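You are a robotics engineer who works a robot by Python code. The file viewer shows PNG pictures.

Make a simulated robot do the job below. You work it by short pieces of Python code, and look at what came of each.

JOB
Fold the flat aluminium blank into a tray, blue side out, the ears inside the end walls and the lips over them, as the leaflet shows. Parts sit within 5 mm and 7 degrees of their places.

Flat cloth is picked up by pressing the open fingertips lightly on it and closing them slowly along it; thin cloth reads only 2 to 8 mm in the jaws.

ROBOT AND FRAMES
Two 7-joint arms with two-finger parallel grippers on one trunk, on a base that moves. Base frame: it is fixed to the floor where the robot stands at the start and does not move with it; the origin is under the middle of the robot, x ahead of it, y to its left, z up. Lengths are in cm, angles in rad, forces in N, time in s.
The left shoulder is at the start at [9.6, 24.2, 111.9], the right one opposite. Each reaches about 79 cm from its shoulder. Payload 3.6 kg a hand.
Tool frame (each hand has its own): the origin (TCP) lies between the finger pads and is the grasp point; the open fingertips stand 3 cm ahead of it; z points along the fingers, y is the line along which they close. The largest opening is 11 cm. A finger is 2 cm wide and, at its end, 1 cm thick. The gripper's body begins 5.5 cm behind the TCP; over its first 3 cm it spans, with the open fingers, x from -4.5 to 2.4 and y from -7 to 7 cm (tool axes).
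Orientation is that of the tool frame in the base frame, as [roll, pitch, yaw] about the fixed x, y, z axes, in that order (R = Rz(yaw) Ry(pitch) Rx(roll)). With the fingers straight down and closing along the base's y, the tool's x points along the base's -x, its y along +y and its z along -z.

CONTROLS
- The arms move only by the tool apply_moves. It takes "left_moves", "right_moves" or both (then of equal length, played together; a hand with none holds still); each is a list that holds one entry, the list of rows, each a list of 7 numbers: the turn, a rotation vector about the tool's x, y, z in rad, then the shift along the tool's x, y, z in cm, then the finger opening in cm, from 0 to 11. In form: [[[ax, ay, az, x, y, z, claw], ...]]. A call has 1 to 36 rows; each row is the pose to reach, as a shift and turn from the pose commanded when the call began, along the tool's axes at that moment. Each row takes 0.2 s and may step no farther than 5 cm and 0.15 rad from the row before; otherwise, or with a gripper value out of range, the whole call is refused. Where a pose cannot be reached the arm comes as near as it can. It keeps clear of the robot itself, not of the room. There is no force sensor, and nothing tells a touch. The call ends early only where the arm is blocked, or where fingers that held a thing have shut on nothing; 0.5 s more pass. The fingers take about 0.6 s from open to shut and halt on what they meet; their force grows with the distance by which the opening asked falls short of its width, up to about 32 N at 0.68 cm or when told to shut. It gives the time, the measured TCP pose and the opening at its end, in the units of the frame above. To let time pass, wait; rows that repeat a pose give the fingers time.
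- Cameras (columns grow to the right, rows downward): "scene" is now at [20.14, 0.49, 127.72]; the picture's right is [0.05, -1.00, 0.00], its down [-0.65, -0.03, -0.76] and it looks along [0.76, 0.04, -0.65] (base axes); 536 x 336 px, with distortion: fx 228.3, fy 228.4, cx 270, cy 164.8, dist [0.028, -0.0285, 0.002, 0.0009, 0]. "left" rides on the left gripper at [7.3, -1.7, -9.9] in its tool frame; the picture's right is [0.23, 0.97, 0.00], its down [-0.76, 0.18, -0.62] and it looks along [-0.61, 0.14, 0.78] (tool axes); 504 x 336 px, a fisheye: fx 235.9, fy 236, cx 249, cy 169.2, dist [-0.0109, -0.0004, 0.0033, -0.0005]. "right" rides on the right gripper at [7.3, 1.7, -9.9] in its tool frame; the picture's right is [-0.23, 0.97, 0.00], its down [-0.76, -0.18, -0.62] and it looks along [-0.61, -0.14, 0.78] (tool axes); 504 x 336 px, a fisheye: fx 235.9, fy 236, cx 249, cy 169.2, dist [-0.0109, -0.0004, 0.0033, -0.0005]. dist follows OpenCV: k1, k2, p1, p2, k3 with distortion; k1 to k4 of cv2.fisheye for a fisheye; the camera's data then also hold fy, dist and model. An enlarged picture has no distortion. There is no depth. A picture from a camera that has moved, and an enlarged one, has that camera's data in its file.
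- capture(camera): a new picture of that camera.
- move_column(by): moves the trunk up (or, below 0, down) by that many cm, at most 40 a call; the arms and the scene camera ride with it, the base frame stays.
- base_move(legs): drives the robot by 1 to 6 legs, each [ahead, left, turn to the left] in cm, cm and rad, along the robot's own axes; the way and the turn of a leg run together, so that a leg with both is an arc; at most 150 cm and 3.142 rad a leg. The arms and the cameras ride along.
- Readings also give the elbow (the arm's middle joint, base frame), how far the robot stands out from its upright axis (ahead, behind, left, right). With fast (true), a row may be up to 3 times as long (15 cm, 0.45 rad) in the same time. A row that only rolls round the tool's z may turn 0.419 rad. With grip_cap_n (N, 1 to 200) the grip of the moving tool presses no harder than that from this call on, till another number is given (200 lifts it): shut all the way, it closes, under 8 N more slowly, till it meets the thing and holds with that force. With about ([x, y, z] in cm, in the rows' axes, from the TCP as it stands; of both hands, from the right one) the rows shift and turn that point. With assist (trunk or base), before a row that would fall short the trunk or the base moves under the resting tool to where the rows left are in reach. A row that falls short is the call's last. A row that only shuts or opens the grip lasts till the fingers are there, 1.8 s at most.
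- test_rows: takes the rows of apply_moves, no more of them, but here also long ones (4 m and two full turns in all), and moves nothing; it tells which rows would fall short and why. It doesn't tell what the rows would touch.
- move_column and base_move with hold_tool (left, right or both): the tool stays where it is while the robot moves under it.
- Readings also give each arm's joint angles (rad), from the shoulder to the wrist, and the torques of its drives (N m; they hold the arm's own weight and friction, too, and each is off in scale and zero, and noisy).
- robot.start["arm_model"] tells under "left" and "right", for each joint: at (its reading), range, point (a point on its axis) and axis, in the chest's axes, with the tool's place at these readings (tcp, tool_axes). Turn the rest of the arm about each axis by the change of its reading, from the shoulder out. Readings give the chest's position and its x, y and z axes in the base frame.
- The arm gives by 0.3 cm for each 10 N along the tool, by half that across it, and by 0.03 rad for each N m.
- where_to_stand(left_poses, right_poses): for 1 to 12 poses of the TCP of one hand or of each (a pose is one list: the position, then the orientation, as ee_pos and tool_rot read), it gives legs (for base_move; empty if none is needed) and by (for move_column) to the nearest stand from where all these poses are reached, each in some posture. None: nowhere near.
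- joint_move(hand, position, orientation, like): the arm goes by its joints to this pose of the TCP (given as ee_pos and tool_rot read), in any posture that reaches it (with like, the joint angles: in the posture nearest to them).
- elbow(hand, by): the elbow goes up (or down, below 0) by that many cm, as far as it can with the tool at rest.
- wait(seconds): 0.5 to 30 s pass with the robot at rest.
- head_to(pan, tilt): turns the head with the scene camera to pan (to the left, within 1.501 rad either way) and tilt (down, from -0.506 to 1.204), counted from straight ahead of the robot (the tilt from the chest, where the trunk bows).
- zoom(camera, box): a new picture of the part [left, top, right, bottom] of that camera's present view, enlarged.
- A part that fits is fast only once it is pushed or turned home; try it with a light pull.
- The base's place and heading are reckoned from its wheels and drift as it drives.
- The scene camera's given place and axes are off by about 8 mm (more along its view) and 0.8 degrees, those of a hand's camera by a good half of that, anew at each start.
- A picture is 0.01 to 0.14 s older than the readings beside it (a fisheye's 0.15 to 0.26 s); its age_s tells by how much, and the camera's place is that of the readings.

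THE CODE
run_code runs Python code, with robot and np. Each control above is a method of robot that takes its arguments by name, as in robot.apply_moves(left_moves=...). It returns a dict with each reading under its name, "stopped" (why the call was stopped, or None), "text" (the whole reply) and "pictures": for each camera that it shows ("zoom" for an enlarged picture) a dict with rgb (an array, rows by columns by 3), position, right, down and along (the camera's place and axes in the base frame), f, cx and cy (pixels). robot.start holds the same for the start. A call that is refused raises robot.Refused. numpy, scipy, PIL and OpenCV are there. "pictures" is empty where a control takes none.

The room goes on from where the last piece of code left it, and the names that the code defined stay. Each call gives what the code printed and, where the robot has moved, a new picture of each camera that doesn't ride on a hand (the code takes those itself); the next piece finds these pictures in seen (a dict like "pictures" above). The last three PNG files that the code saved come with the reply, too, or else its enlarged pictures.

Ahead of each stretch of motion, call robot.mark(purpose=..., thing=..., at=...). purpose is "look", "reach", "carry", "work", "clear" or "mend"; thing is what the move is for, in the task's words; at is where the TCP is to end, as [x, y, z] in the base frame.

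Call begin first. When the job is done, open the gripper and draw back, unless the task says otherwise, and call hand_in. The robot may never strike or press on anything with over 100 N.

Request:
begin()

```text
The code runs in /workdir/runs/start0.
clock: 0.0
left_ee_pos: [47.3, 22.46, 113.74]
left_tool_rot: [-3.141, 0.001, -3.138]
left_gripper_width: 11.01
left_joint angles: [2.403, 0.782, -1.724, 1.744, 2.843, -2.222, 1.768]
left_joint torques: [13.35, -3.03, 6.43, -4.37, 0.1, 0.13, 0.02]
left_elbow: [29.46, 43.91, 125.7]
right_ee_pos: [39.22, -12.28, 112.12]
right_tool_rot: [-3.14, -0.002, -3.141]
right_gripper_width: 11.0
right_joint angles: [2.403, 0.623, -1.623, 2.002, -1.653, 2.016, -2.424]
right_joint torques: [11.81, -1.04, 6.21, -2.86, 0.06, -0.02, 0.0]
right_elbow: [31.49, -39.99, 127.45]
trunk travel left (down, up): [-23.6, 52.7]
robot x, y, heading: [0.29, 0.02, -0.003]
stands out: [52.8, 27.0, 51.1, 46.1]
chest position: [7.64, 0.03, 112.24]
chest axes: [[0.9774, 0.0, -0.2116], [0.0, 1.0, 0.0], [0.2116, 0.0, 0.9774]]
head pan, tilt: [0.052, 0.702]
at 0 s; pictures: scene
```

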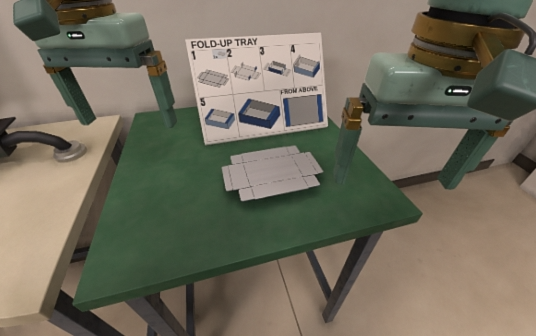

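```python
from PIL import Image
def save(p,name):
    Image.fromarray(np.asarray(p['rgb']).astype(np.uint8)).save(name)
r=robot.zoom(camera='scene',box=[180,25,335,150]); z1=r['pictures']['zoom']; save(z1,'z1.png')
print({k:(v if k!='rgb' else v.shape) for k,v in z1.items()})
r=robot.zoom(camera='scene',box=[212,135,332,210]); z2=r['pictures']['zoom']; save(z2,'z2.png')
print({k:(v if k!='rgb' else v.shape) for k,v in z2.items()})
print(robot.start.keys()); print(robot.start['arm_model'])
```

```text
{'position': array([ 20.14,   0.49, 127.72]), 'right': array([ 0.0519, -0.9987,  0.    ]), 'down': array([-0.6452, -0.0336, -0.7633]), 'along': array([ 0.7623,  0.0396, -0.6461]), 'f': 607.5, 'cx': 301.2, 'cy': 371.0, 'age_s': 0.029, 'rgb': (332, 536, 3)}
{'position': array([ 20.14,   0.49, 127.72]), 'right': array([ 0.0519, -0.9987,  0.    ]), 'down': array([-0.6452, -0.0336, -0.7633]), 'along': array([ 0.7623,  0.0396, -0.6461]), 'f': 1012.2, 'cx': 259.4, 'cy': 131.8, 'age_s': 0.029, 'rgb': (332, 536, 3)}
dict_keys(['stopped', 'text', 'clock', 'left_ee_pos', 'left_tool_rot', 'left_gripper_width', 'left_joint angles', 'left_joint torques', 'left_elbow', 'right_ee_pos', 'right_tool_rot', 'right_gripper_width', 'right_joint angles', 'right_joint torques', 'right_elbow', 'trunk travel left (down, up)', 'robot x, y, heading', 'stands out', 'chest position', 'chest axes', 'head pan, tilt', 'pictures', 'arm_model'])
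{'left': {'at': [2.40349, 0.78191, -1.72508, 1.74289, 2.84297, -2.22128, 1.76854], 'range': [[-1.15192, 2.96706], [-0.40143, 2.56563], [-2.56563, 2.56563], [0.03491, 2.51327], [-2.86234, 2.86234], [-2.86234, 2.86234], [-3.00197, 3.00197]], 'point': [[1.93, 17.36, 0.02], [1.93, 24.17, 0.02], [6.4, 30.76, 4.93], [18.51, 44.1, 17.61], [24.71, 38.3, 22.23], [34.33, 22.41, 28.42], [35.5, 22.4, 23.05]], 'axis': [[0.0, -1.0, 0.0], [-0.7401, 0.0, 0.6724], [-0.4772, -0.7046, -0.5253], [0.6586, 0.109, -0.7446], [-0.4915, 0.8115, -0.3159], [-0.9361, 0.1694, 0.3083], [-0.2124, 0.0005, 0.9772]], 'slides': [False, False, False, False, False, False, False], 'tcp': [38.37, 22.4, 9.85], 'tool_axes': [[-0.9772, -0.0011, -0.2124], [-0.001, 1.0, -0.0007], [0.2124, -0.0005, -0.9772]]}, 'right': {'at': [2.40419, 0.62308, -1.62228, 2.00189, -1.65248, 2.01586, -2.42461], 'range': [[-1.15192, 2.96706], [-0.40143, 2.56563], [-2.56563, 2.56563], [0.03491, 2.51327], [-2.86234, 2.86234], [-2.86234, 2.86234], [-3.00197, 3.00197]], 'point': [[1.93, -17.37, 0.02], [1.93, -24.18, 0.02], [7.04, -29.64, 5.64], [20.21, -40.02, 19.94], [23.67, -31.54, 23.02], [26.86, -12.33, 25.16], [28.02, -12.33, 19.79]], 'axis': [[0.0, -1.0, 0.0], [0.7406, 0.0, -0.672], [0.5457, -0.5836, 0.6014], [-0.7194, 0.0418, 0.6933], [0.1624, 0.9806, 0.1095], [-0.4508, 0.6527, -0.6089], [0.2109, 0.0001, -0.9775]], 'slides': [False, False, False, False, False, False, False], 'tcp': [30.86, -12.33, 6.59], 'tool_axes': [[-0.9775, -0.0001, -0.2109], [-0.0001, 1.0, 0.0001], [0.2109, 0.0001, -0.9775]]}}
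at 0 s; pictures: z1.png, z2.png
```

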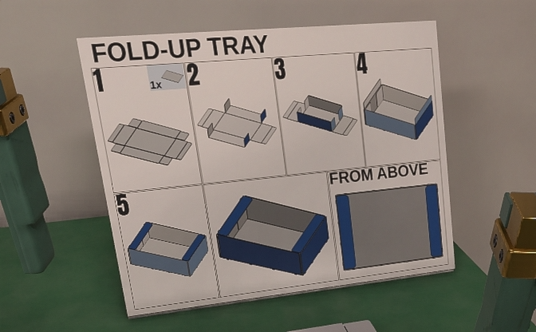

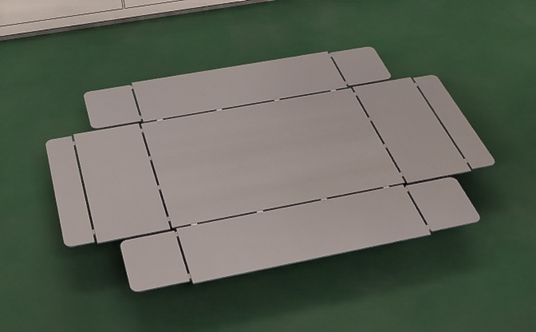

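```python
def zoom(box,cam='scene',name='z.png',up=2):
    r=robot.zoom(camera=cam,box=box); z=r['pictures']['zoom']
    im=Image.fromarray(np.asarray(z['rgb']).astype(np.uint8))
    if up!=1: im=im.resize((im.width*up,im.height*up),Image.LANCZOS)
    im.save(name); return z
zoom([188,43,266,95],name='a.png')
zoom([254,40,332,92],name='b.png')
zoom([196,88,332,142],name='c.png')
```

```text
at 0 s; pictures: a.png, b.png, c.png
```

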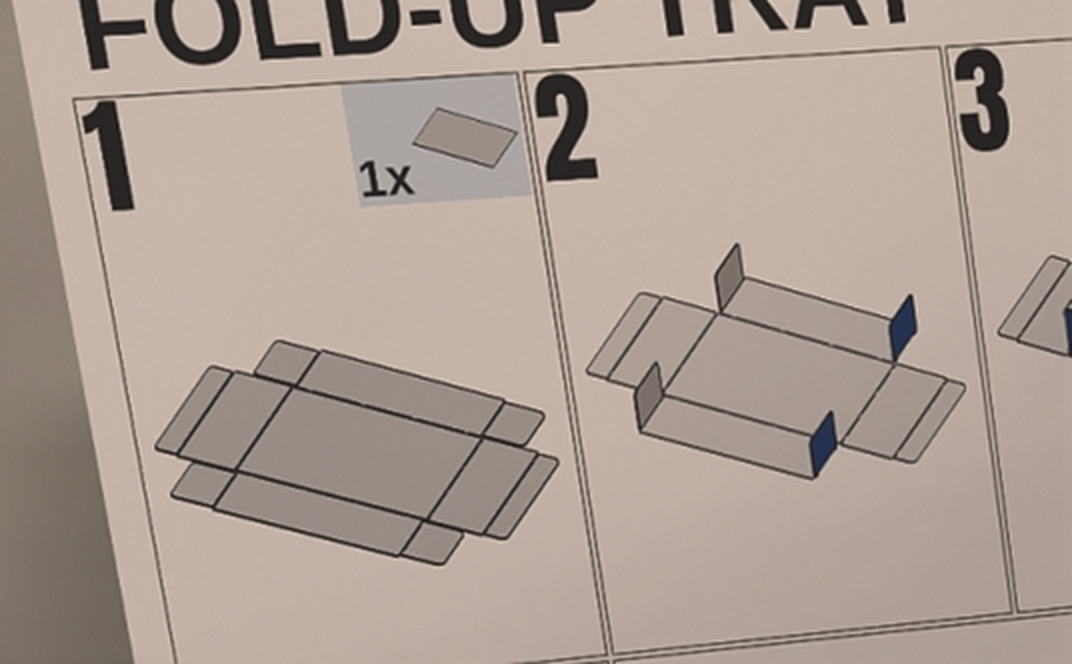

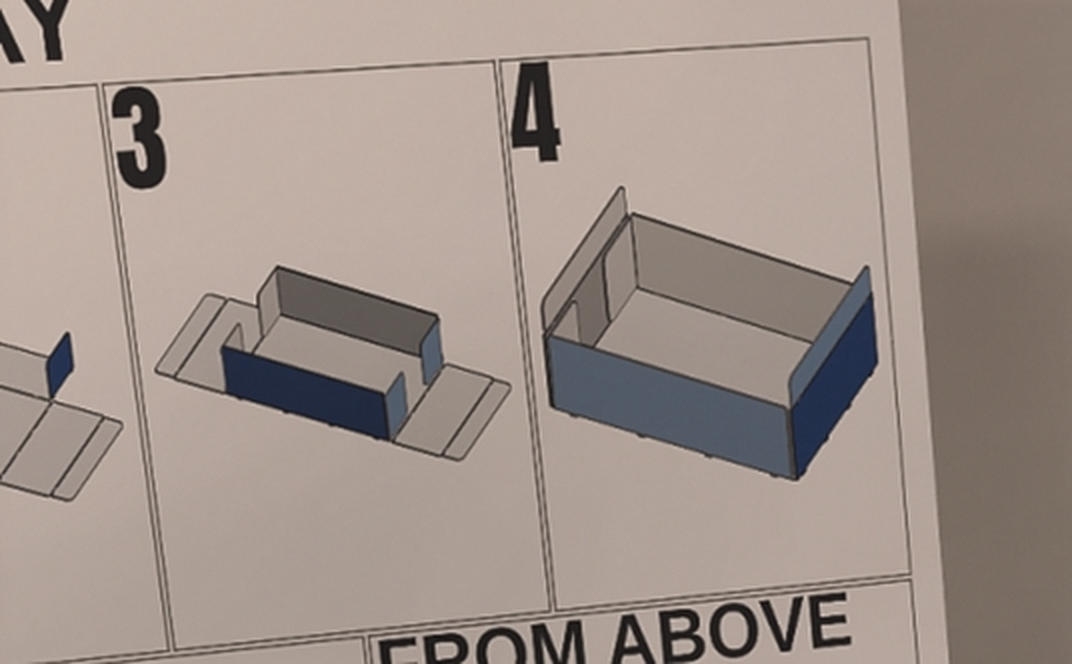

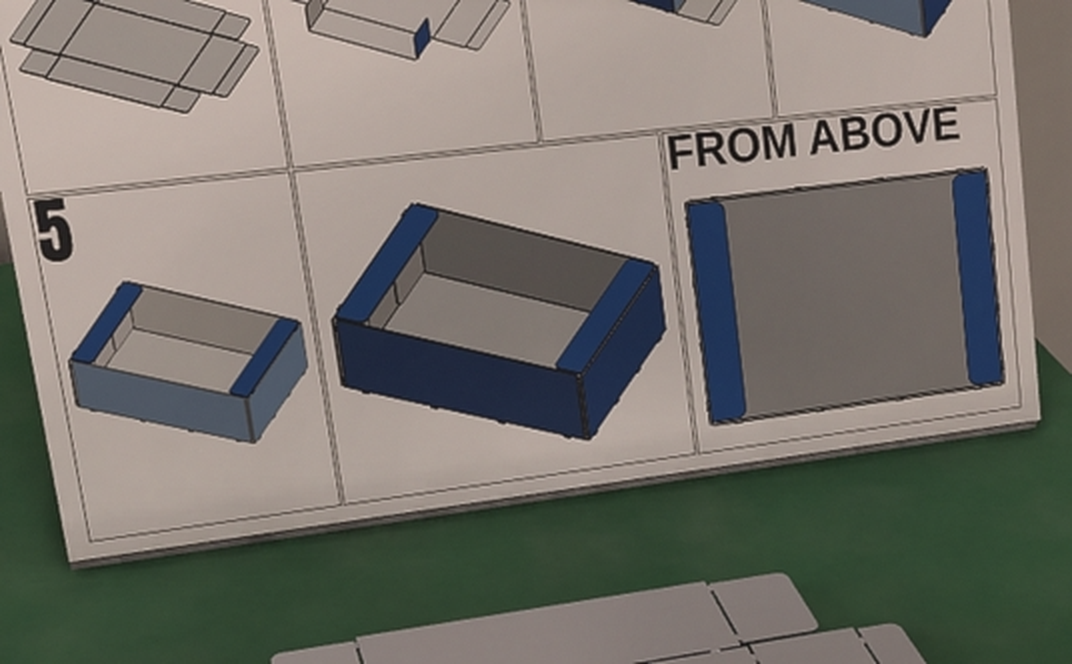

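```python
zS=zoom([215,138,329,218],name='a.png')
for c in ['left','right']:
    r=robot.capture(camera=c); p=r['pictures'][c]; globals()['p0'+c]=p
    print(c,{k:(v if k!='rgb' else v.shape) for k,v in p.items()})
    Image.fromarray(p['rgb']).resize((1008,672),Image.LANCZOS).save(c+'.png')
```

```text
left {'position': array([ 39.97,  20.67, 123.52]), 'right': array([-2.288e-01,  9.735e-01,  2.000e-04]), 'down': array([0.7608, 0.1787, 0.6239]), 'along': array([ 0.6073,  0.1429, -0.7815]), 'f': 235.9, 'cx': 249.0, 'cy': 169.2, 'fy': 236.0, 'dist': array([-0.0109, -0.0004,  0.0033, -0.0005]), 'model': 'fisheye', 'age_s': 0.231, 'rgb': (336, 504, 3)}
right {'position': array([ 31.93, -10.66, 121.96]), 'right': array([ 2.266e-01,  9.740e-01, -3.000e-04]), 'down': array([ 0.7625, -0.1772,  0.6222]), 'along': array([ 0.606 , -0.1411, -0.7828]), 'f': 235.9, 'cx': 249.0, 'cy': 169.2, 'fy': 236.0, 'dist': array([-0.0109, -0.0004,  0.0033, -0.0005]), 'model': 'fisheye', 'age_s': 0.223, 'rgb': (336, 504, 3)}
at 0 s; pictures: a.png, left.png, right.png
```

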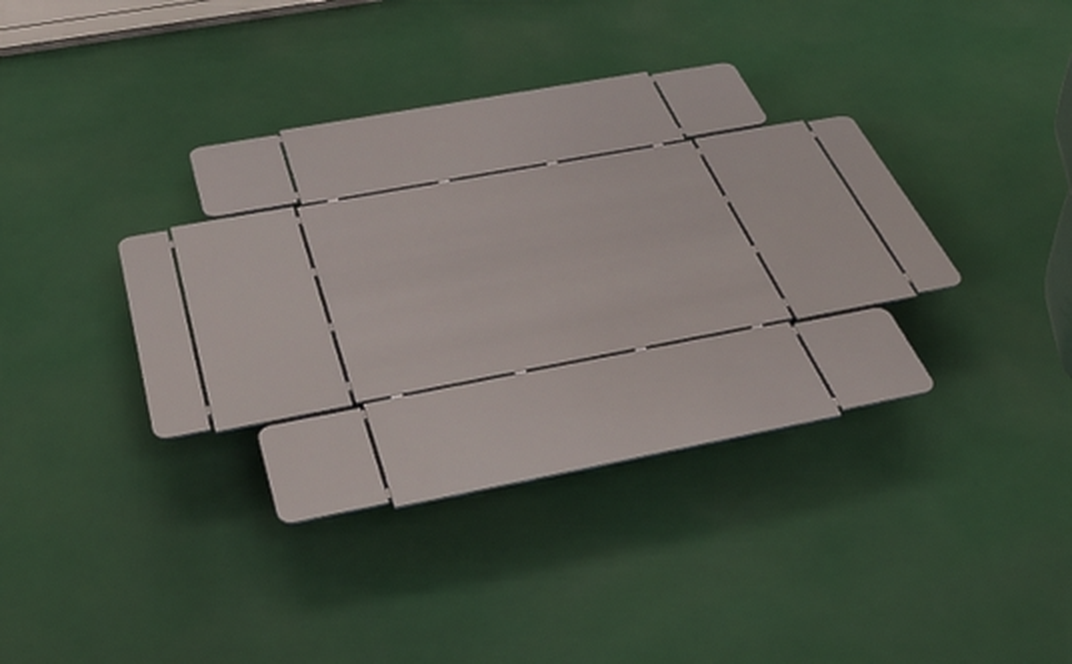

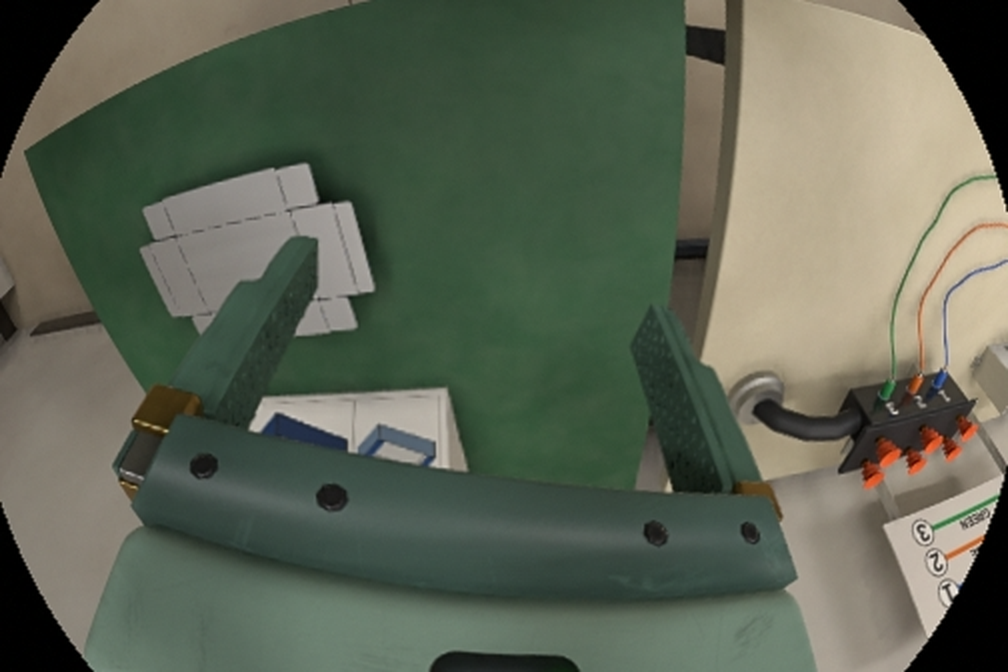

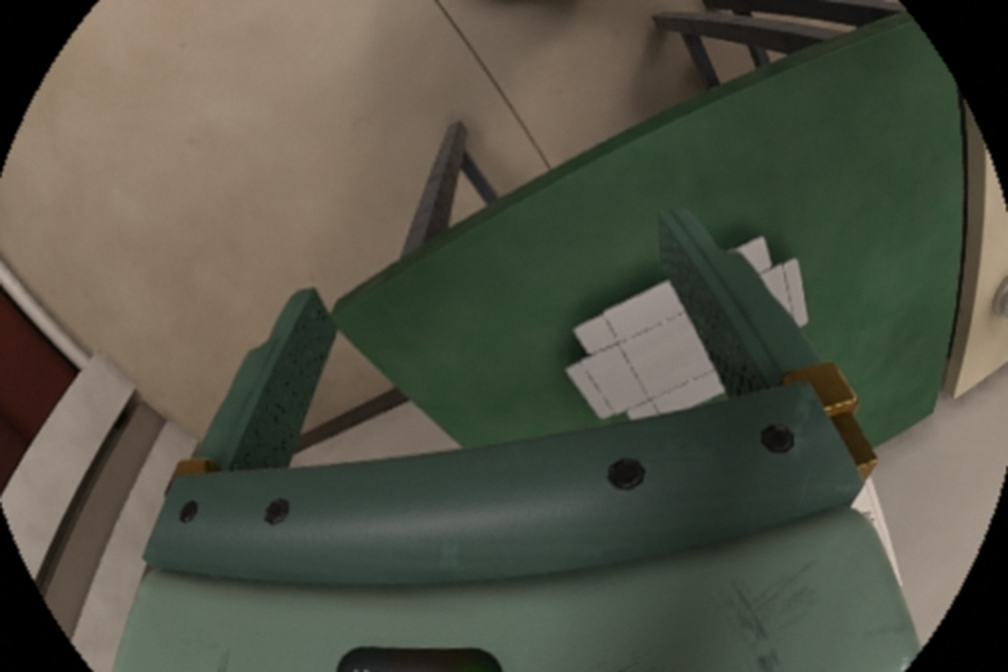

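```python
zL=zoom([60,70,200,180],cam='left',name='a.png')
zR=zoom([270,110,415,220],cam='right',name='b.png')
for z in (zS,zL,zR): print({k:(v if k!='rgb' else v.shape) for k,v in z.items()})
p=robot.capture(camera='scene')['pictures']['scene']; pS0=p
Image.fromarray(p['rgb']).resize((1072,672),Image.LANCZOS).save('c.png')
print({k:(v if k!='rgb' else v.shape) for k,v in p.items()})
```

```text
{'position': array([ 20.14,   0.49, 127.72]), 'right': array([ 0.0519, -0.9987,  0.    ]), 'down': array([-0.6452, -0.0336, -0.7633]), 'along': array([ 0.7623,  0.0396, -0.6461]), 'f': 949.3, 'cx': 259.7, 'cy': 111.4, 'age_s': 0.029, 'rgb': (332, 536, 3)}
{'position': array([ 39.97,  20.67, 123.52]), 'right': array([-2.288e-01,  9.735e-01,  2.000e-04]), 'down': array([0.7608, 0.1787, 0.6239]), 'along': array([ 0.6073,  0.1429, -0.7815]), 'f': 540.4, 'cx': 617.9, 'cy': 397.8, 'age_s': 0.231, 'rgb': (504, 504, 3)}
{'position': array([ 31.93, -10.66, 121.96]), 'right': array([ 2.266e-01,  9.740e-01, -3.000e-04]), 'down': array([ 0.7625, -0.1772,  0.6222]), 'along': array([ 0.606 , -0.1411, -0.7828]), 'f': 637.4, 'cx': -57.1, 'cy': 266.8, 'age_s': 0.223, 'rgb': (504, 504, 3)}
{'position': array([ 20.14,   0.49, 127.72]), 'right': array([ 0.0519, -0.9987,  0.    ]), 'down': array([-0.6452, -0.0336, -0.7633]), 'along': array([ 0.7623,  0.0396, -0.6461]), 'f': 228.3, 'cx': 270.0, 'cy': 164.8, 'fy': 228.4, 'dist': array([ 0.028 , -0.0285,  0.002 ,  0.0009,  0.    ]), 'model': 'radial', 'age_s': 0.029, 'rgb': (336, 536, 3)}
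at 0 s; pictures: a.png, b.png, c.png
```

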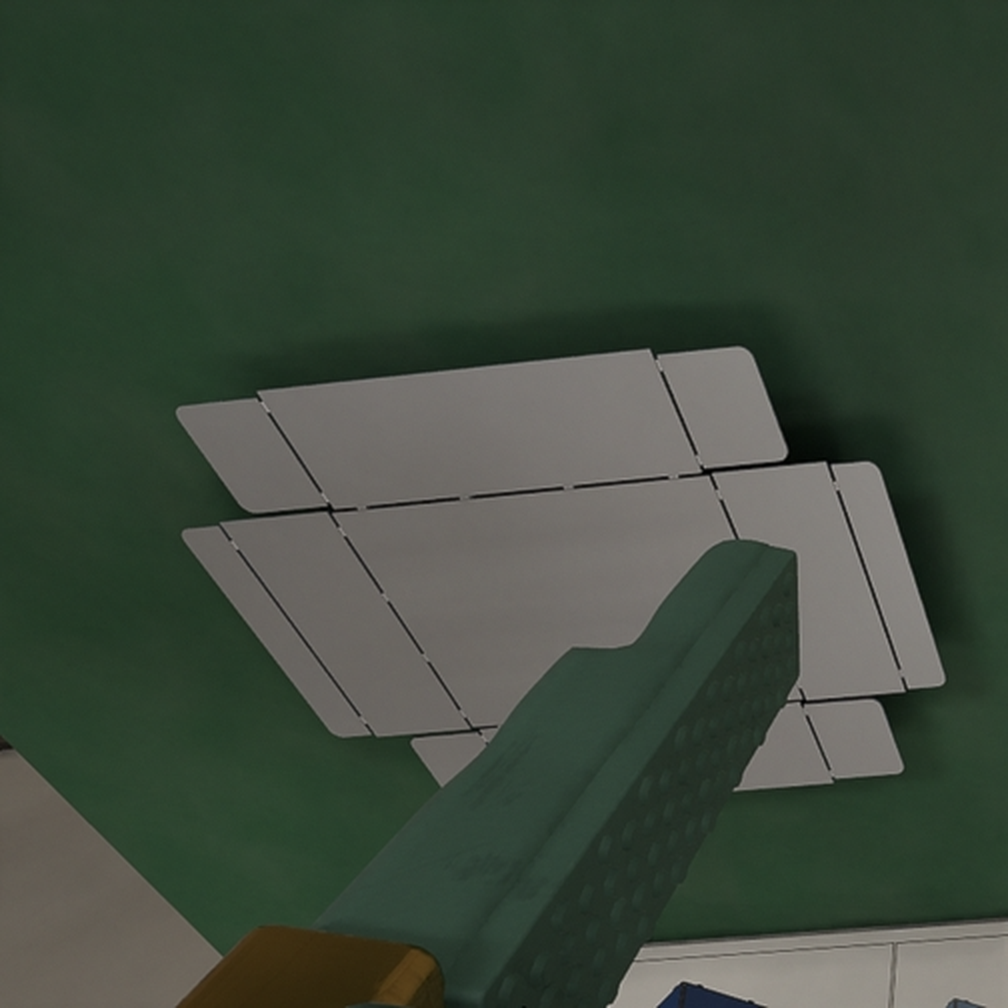

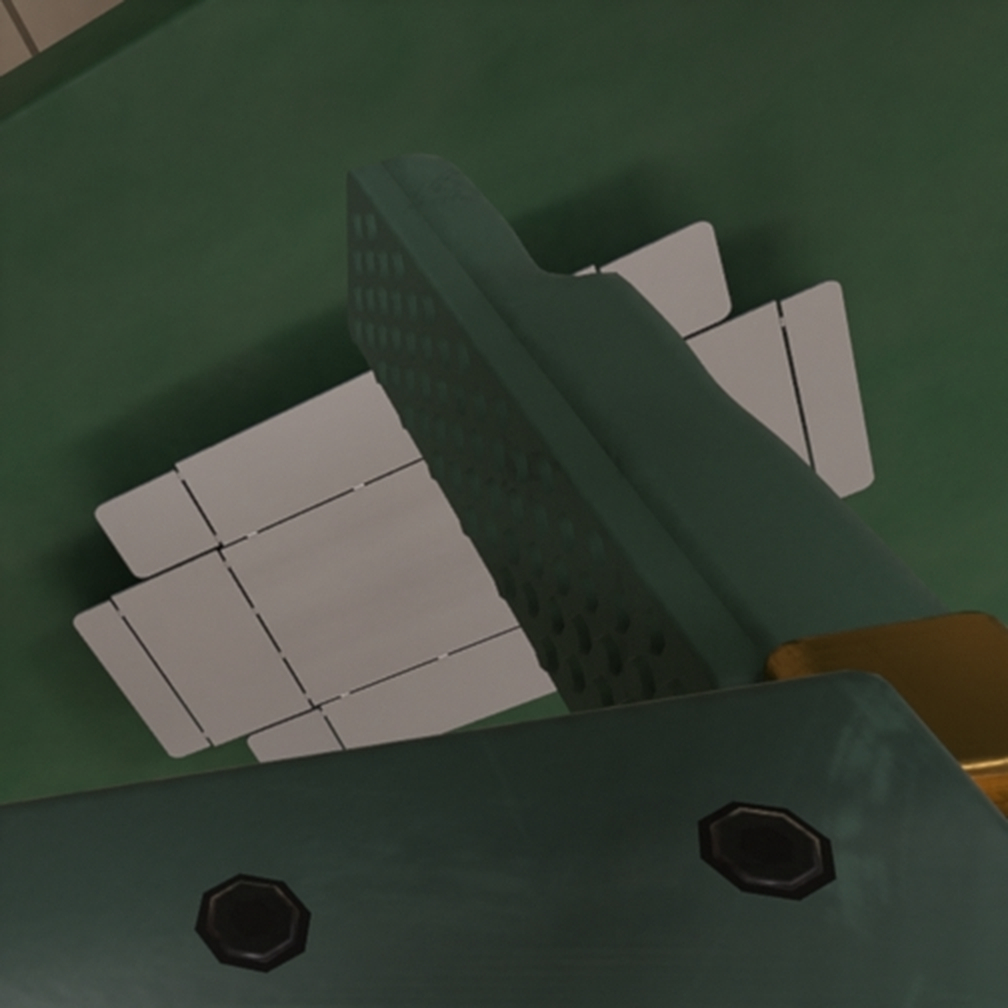

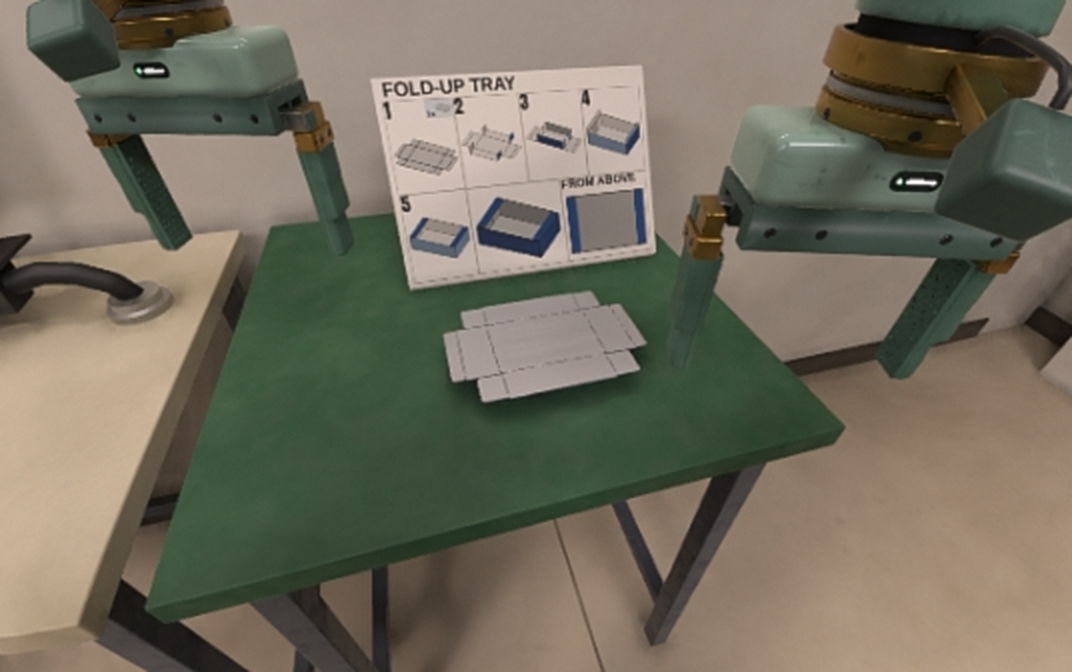

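```python
import cv2
from scipy.spatial.transform import Rotation as Rot
from scipy.optimize import least_squares
np.set_printoptions(precision=2,suppress=True,linewidth=150)
def ray(p,uv,up=2):
    u=(uv[0]+.5)/up-.5; v=(uv[1]+.5)/up-.5
    K=np.array([[p['f'],0,p['cx']],[0,p.get('fy',p['f']),p['cy']],[0,0,1]])
    if p.get('model')=='fisheye':
        x,y=cv2.fisheye.undistortPoints(np.array([[[u,v]]],float),K,np.array(p['dist'],float))[0,0]
    elif p.get('model')=='radial':
        x,y=cv2.undistortPoints(np.array([[[u,v]]],float),K,np.array(p['dist'],float))[0,0]
    else: x,y=(u-p['cx'])/p['f'],(v-p['cy'])/p['f']
    d=x*np.array(p['right'])+y*np.array(p['down'])+np.array(p['along'])
    return np.array(p['position'],float),d/np.linalg.norm(d)
def tri(*rs):
    A=sum(np.eye(3)-np.outer(d,d) for o,d in rs); b=sum((np.eye(3)-np.outer(d,d))@o for o,d in rs)
    X=np.linalg.solve(A,b); return X,np.array([np.linalg.norm(np.cross(X-o,d)) for o,d in rs])
def onz(r,z):
    o,d=r; return o+d*(z-o[2])/d[2]
print('NL',tri(ray(zS,(358,404)),ray(zL,(706,471))))
print('NR',tri(ray(zS,(794,321)),ray(zL,(331,510)),ray(zR,(221,547))))
print('NR lr',tri(ray(zL,(331,510)),ray(zR,(221,547))))
print('FR',tri(ray(zS,(690,138)),ray(zL,(475,731)),ray(zR,(316,707))))
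print('FR lr',tri(ray(zL,(475,731)),ray(zR,(316,707))))
print('FL',tri(ray(zS,(297,205)),ray(zL,(803,702))))
print('table NR',tri(ray(pS0,(845,427)),ray(p0left,(25,152)),ray(p0right,(333,318))))
print('table FL',tri(ray(pS0,(271,227)),ray(p0right,(934,411))))
print('leaflet BL',tri(ray(pS0,(411,290)),ray(p0left,(447,388))))
```

```text
NL (array([57.26,  6.98, 89.39]), array([0.02, 0.02]))
NR (array([61.65, -5.67, 88.63]), array([0.37, 0.29, 0.63]))
NR lr (array([61.69, -5.81, 88.29]), array([0.44, 0.44]))
FR (array([70.35, -2.7 , 88.67]), array([0.38, 0.28, 0.64]))
FR lr (array([70.42, -2.81, 88.33]), array([0.45, 0.45]))
FL (array([65.82,  9.92, 89.42]), array([0.03, 0.03]))
table NR (array([ 54.69, -32.77,  85.26]), array([0.37, 0.34, 0.64]))
table FL (array([92.89, 53.25, 87.14]), array([1.13, 1.13]))
leaflet BL (array([76.42, 23.38, 87.05]), array([0.15, 0.15]))
at 0 s; pictures: none, as the robot has not moved
```

```python
def proj(p,X):
    X=np.atleast_2d(X)-np.array(p['position']); c=np.stack([X@np.array(p['right']),X@np.array(p['down']),X@np.array(p['along'])],1)
    if p.get('model')=='fisheye':
        r=np.hypot(c[:,0],c[:,1]); th=np.arctan2(r,c[:,2]); k=p['dist']
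        td=th*(1+k[0]*th**2+k[1]*th**4+k[2]*th**6+k[3]*th**8); x=c[:,0]/r*td; y=c[:,1]/r*td
    else:
        x=c[:,0]/c[:,2]; y=c[:,1]/c[:,2]
        if p.get('model')=='radial':
            k1,k2,p1,p2,k3=p['dist']; r2=x*x+y*y; f=1+k1*r2+k2*r2**2+k3*r2**3
            x,y=x*f+2*p1*x*y+p2*(r2+2*x*x), y*f+p1*(r2+2*y*y)+2*p2*x*y
    return np.stack([p['f']*x+p['cx'],p.get('fy',p['f'])*y+p['cy']],1)
def rectify(p,O,ex,ey,w,h,s=40):
    xs=(np.arange(int(2*w*s))+.5)/s-w; ys=h-(np.arange(int(2*h*s))+.5)/s
    XX,YY=np.meshgrid(xs,ys); P=O+XX.reshape(-1,1)*ex+YY.reshape(-1,1)*ey
    uv=proj(p,P).astype(np.float32)
    return cv2.remap(np.asarray(p['rgb']).astype(np.uint8),uv[:,0].reshape(XX.shape),uv[:,1].reshape(XX.shape),cv2.INTER_CUBIC)
cs=[onz(ray(zS,q),89) for q in [(358,404),(794,321),(690,138),(297,205)]]
print(np.array(cs)); O=np.mean(cs,0); ex=(cs[1]-cs[0]+cs[2]-cs[3])/2; ey=(cs[3]-cs[0]+cs[2]-cs[1])/2
print(O,np.linalg.norm(ex),np.linalg.norm(ey),np.degrees(np.arctan2(ex[1],ex[0])),np.degrees(np.arctan2(ey[1],ey[0])))
ex/=np.linalg.norm(ex); ey=np.cross([0,0,1],ex)
Image.fromarray(rectify(zS,O,ex,ey,14,10)).save('a.png')
z=zoom([218,160,290,212],name='b.png')
im=np.asarray(z['rgb']).astype(float); im=(255*(im/255)**0.5).astype(np.uint8); Image.fromarray(im).resize((1072,664),Image.LANCZOS).save('b.png')
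z=zoom([325,85,385,195],name='c.png')
```

```text
[[57.66  7.04 89.  ]
 [61.75 -5.52 89.  ]
 [70.51 -2.57 89.  ]
 [66.36 10.02 89.  ]]
[64.07  2.24 89.  ] 13.231096069444787 9.217749130614058 -71.83611691192627 18.743129034596954
at 0 s; pictures: a.png, b.png, c.png
```

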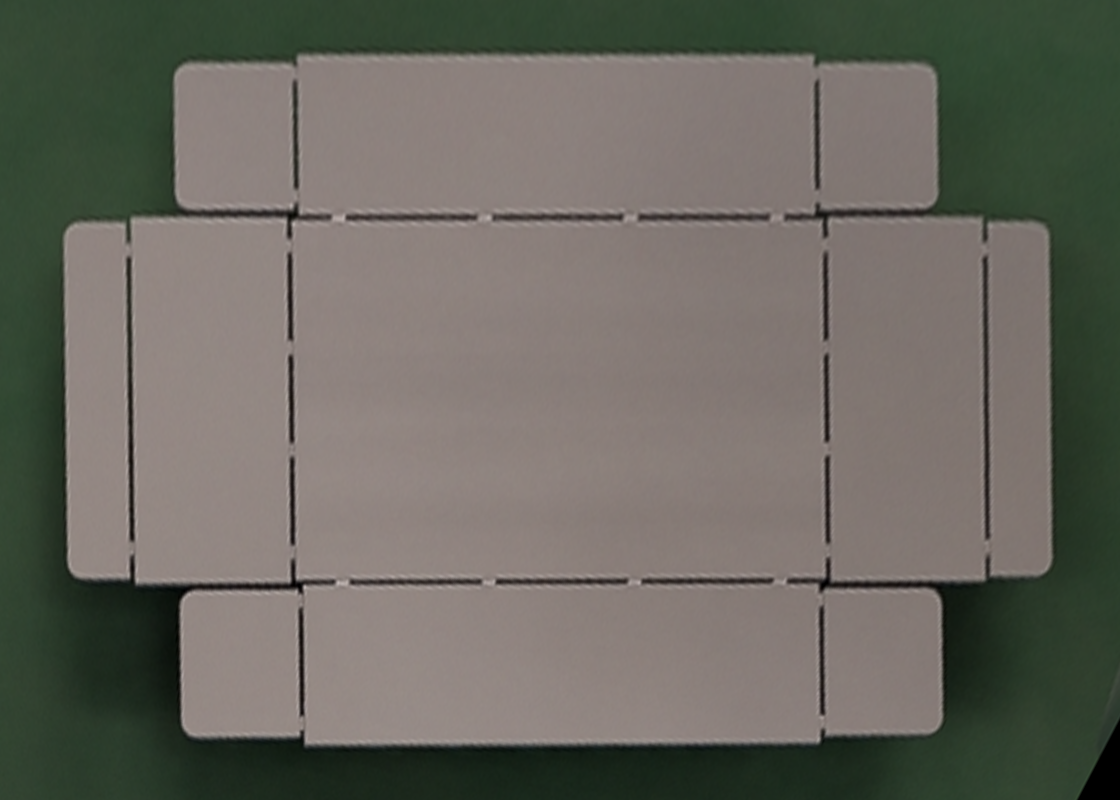

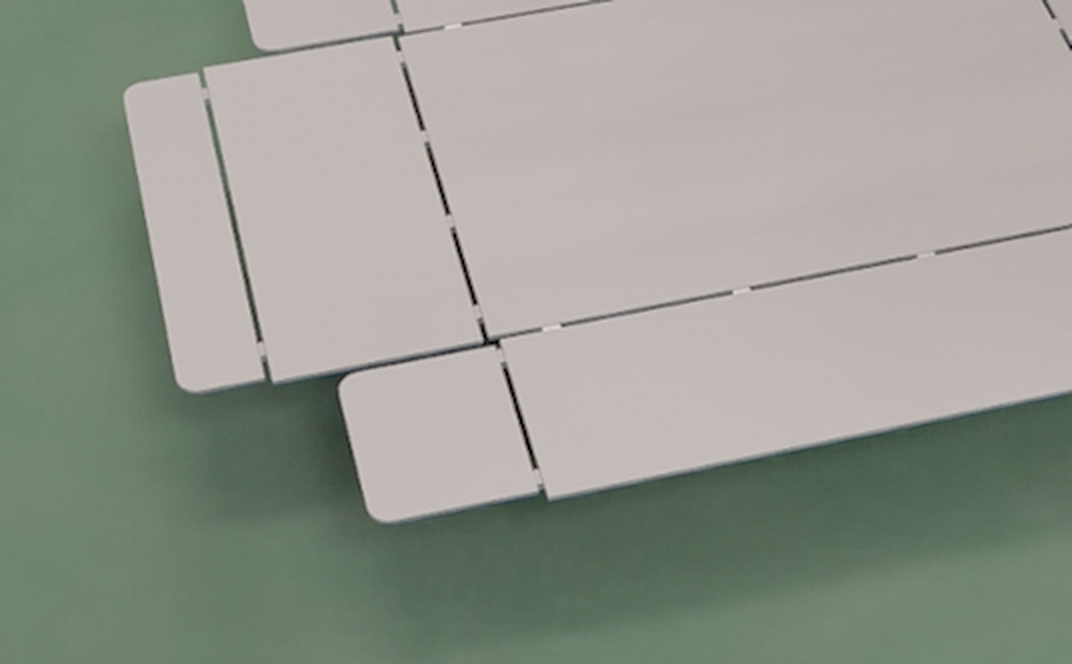

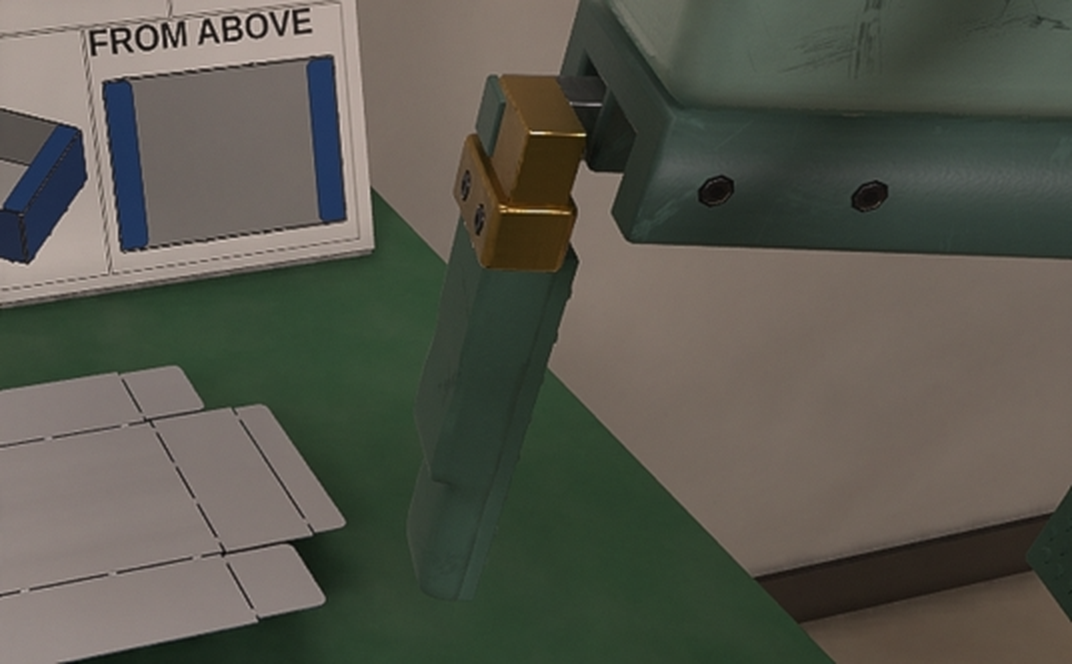

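```python
def zoom(box,cam='scene',name='z.png',up=2,g=1.0):
    r=robot.zoom(camera=cam,box=[int(round(b)) for b in box]); z=r['pictures']['zoom']
    if name:
        a=(255*(np.asarray(z['rgb'])/255.)**g).astype(np.uint8)
        im=Image.fromarray(a)
        if up!=1: im=im.resize((im.width*up,im.height*up),Image.LANCZOS)
        im.save(name)
    z['cam']=cam
    return z
zf1=zoom([35,40,195,140],name='a.png',g=.6)
zf2=zoom([325,85,515,200],name='b.png',g=.6)
zf3=zoom([50,95,190,235],cam='left',name='c.png',g=.6)
```

```text
at 0 s; pictures: a.png, b.png, c.png
```

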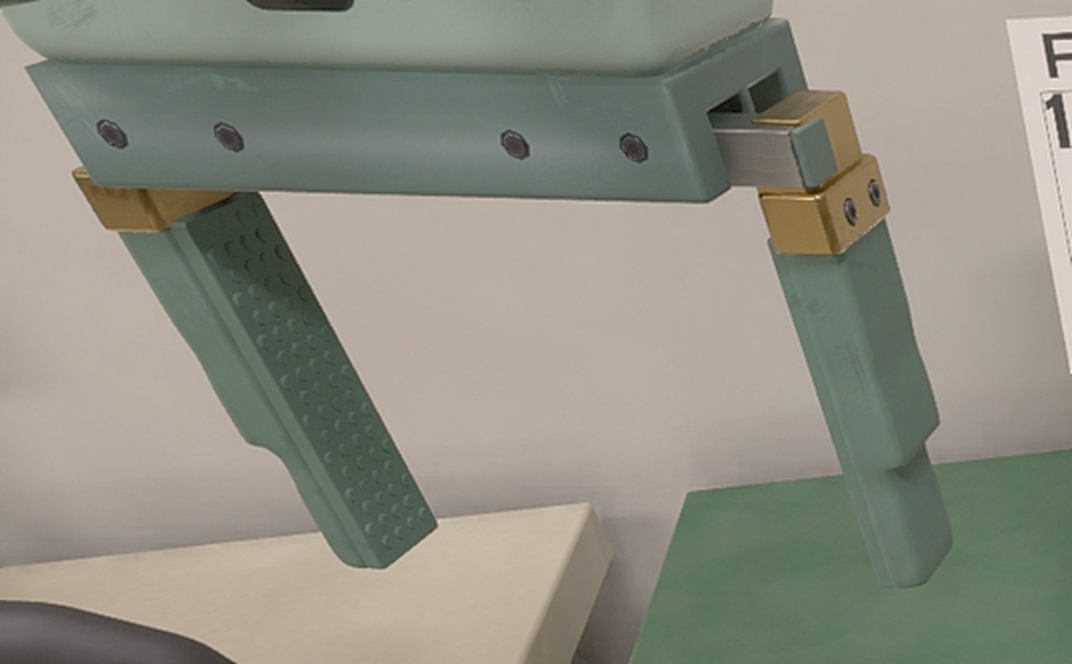

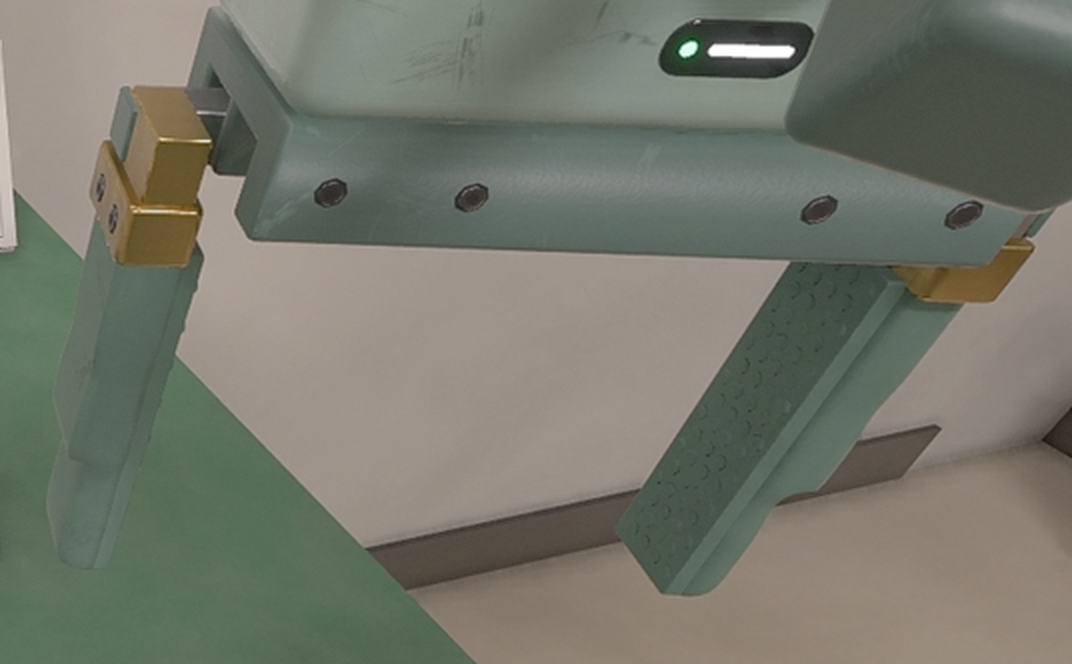

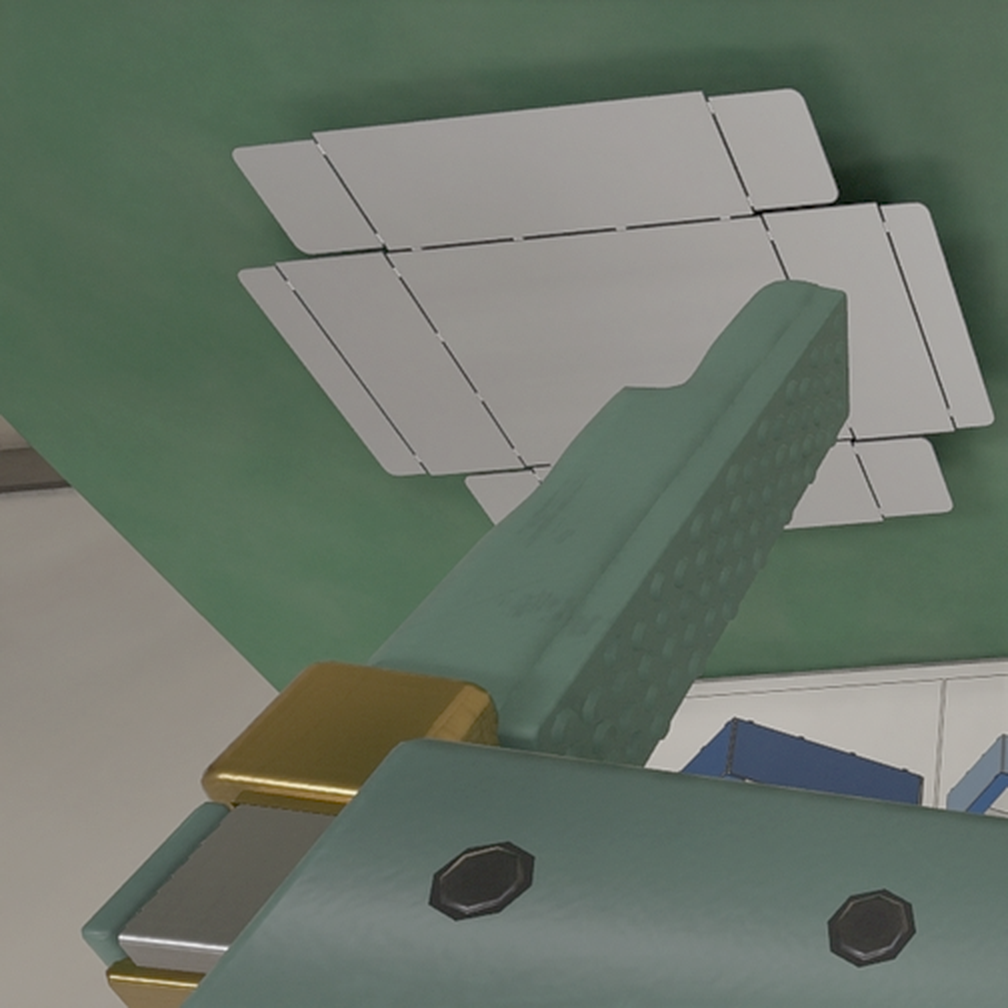

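```python
zf4=zoom([290,140,420,280],cam='left',name='a.png',g=.6)
zf5=zoom([70,130,200,270],cam='right',name='b.png',g=.6)
def pose(r,h): return np.array(r[h+'_ee_pos'],float),Rot.from_euler('xyz',r[h+'_tool_rot']).as_matrix()
S0=robot.start
for h,zs in (('left',[zf1,zf3,zf4]),('right',[zf2,zR,zf5])):
    p,R=pose(S0,h)
    pts=np.array([[1,5.5,3],[-1,5.5,3],[1,-5.5,3],[-1,-5.5,3]])@R.T+p
    for z in zs: print(h,(proj(z,pts)*2+.5).round(0).tolist())
```

```text
left [[354.0, 602.0], [412.0, 556.0], [848.0, 615.0], [885.0, 567.0]]
left [[1688.0, 399.0], [1627.0, 511.0], [874.0, 228.0], [875.0, 366.0]]
left [[250.0, 47.0], [181.0, 176.0], [-686.0, -150.0], [-685.0, 9.0]]
right [[104.0, 599.0], [86.0, 531.0], [668.0, 620.0], [617.0, 549.0]]
right [[384.0, 162.0], [382.0, 326.0], [-587.0, 369.0], [-515.0, 502.0]]
right [[1735.0, -76.0], [1733.0, 80.0], [817.0, 120.0], [885.0, 246.0]]
at 0 s; pictures: a.png, b.png
```

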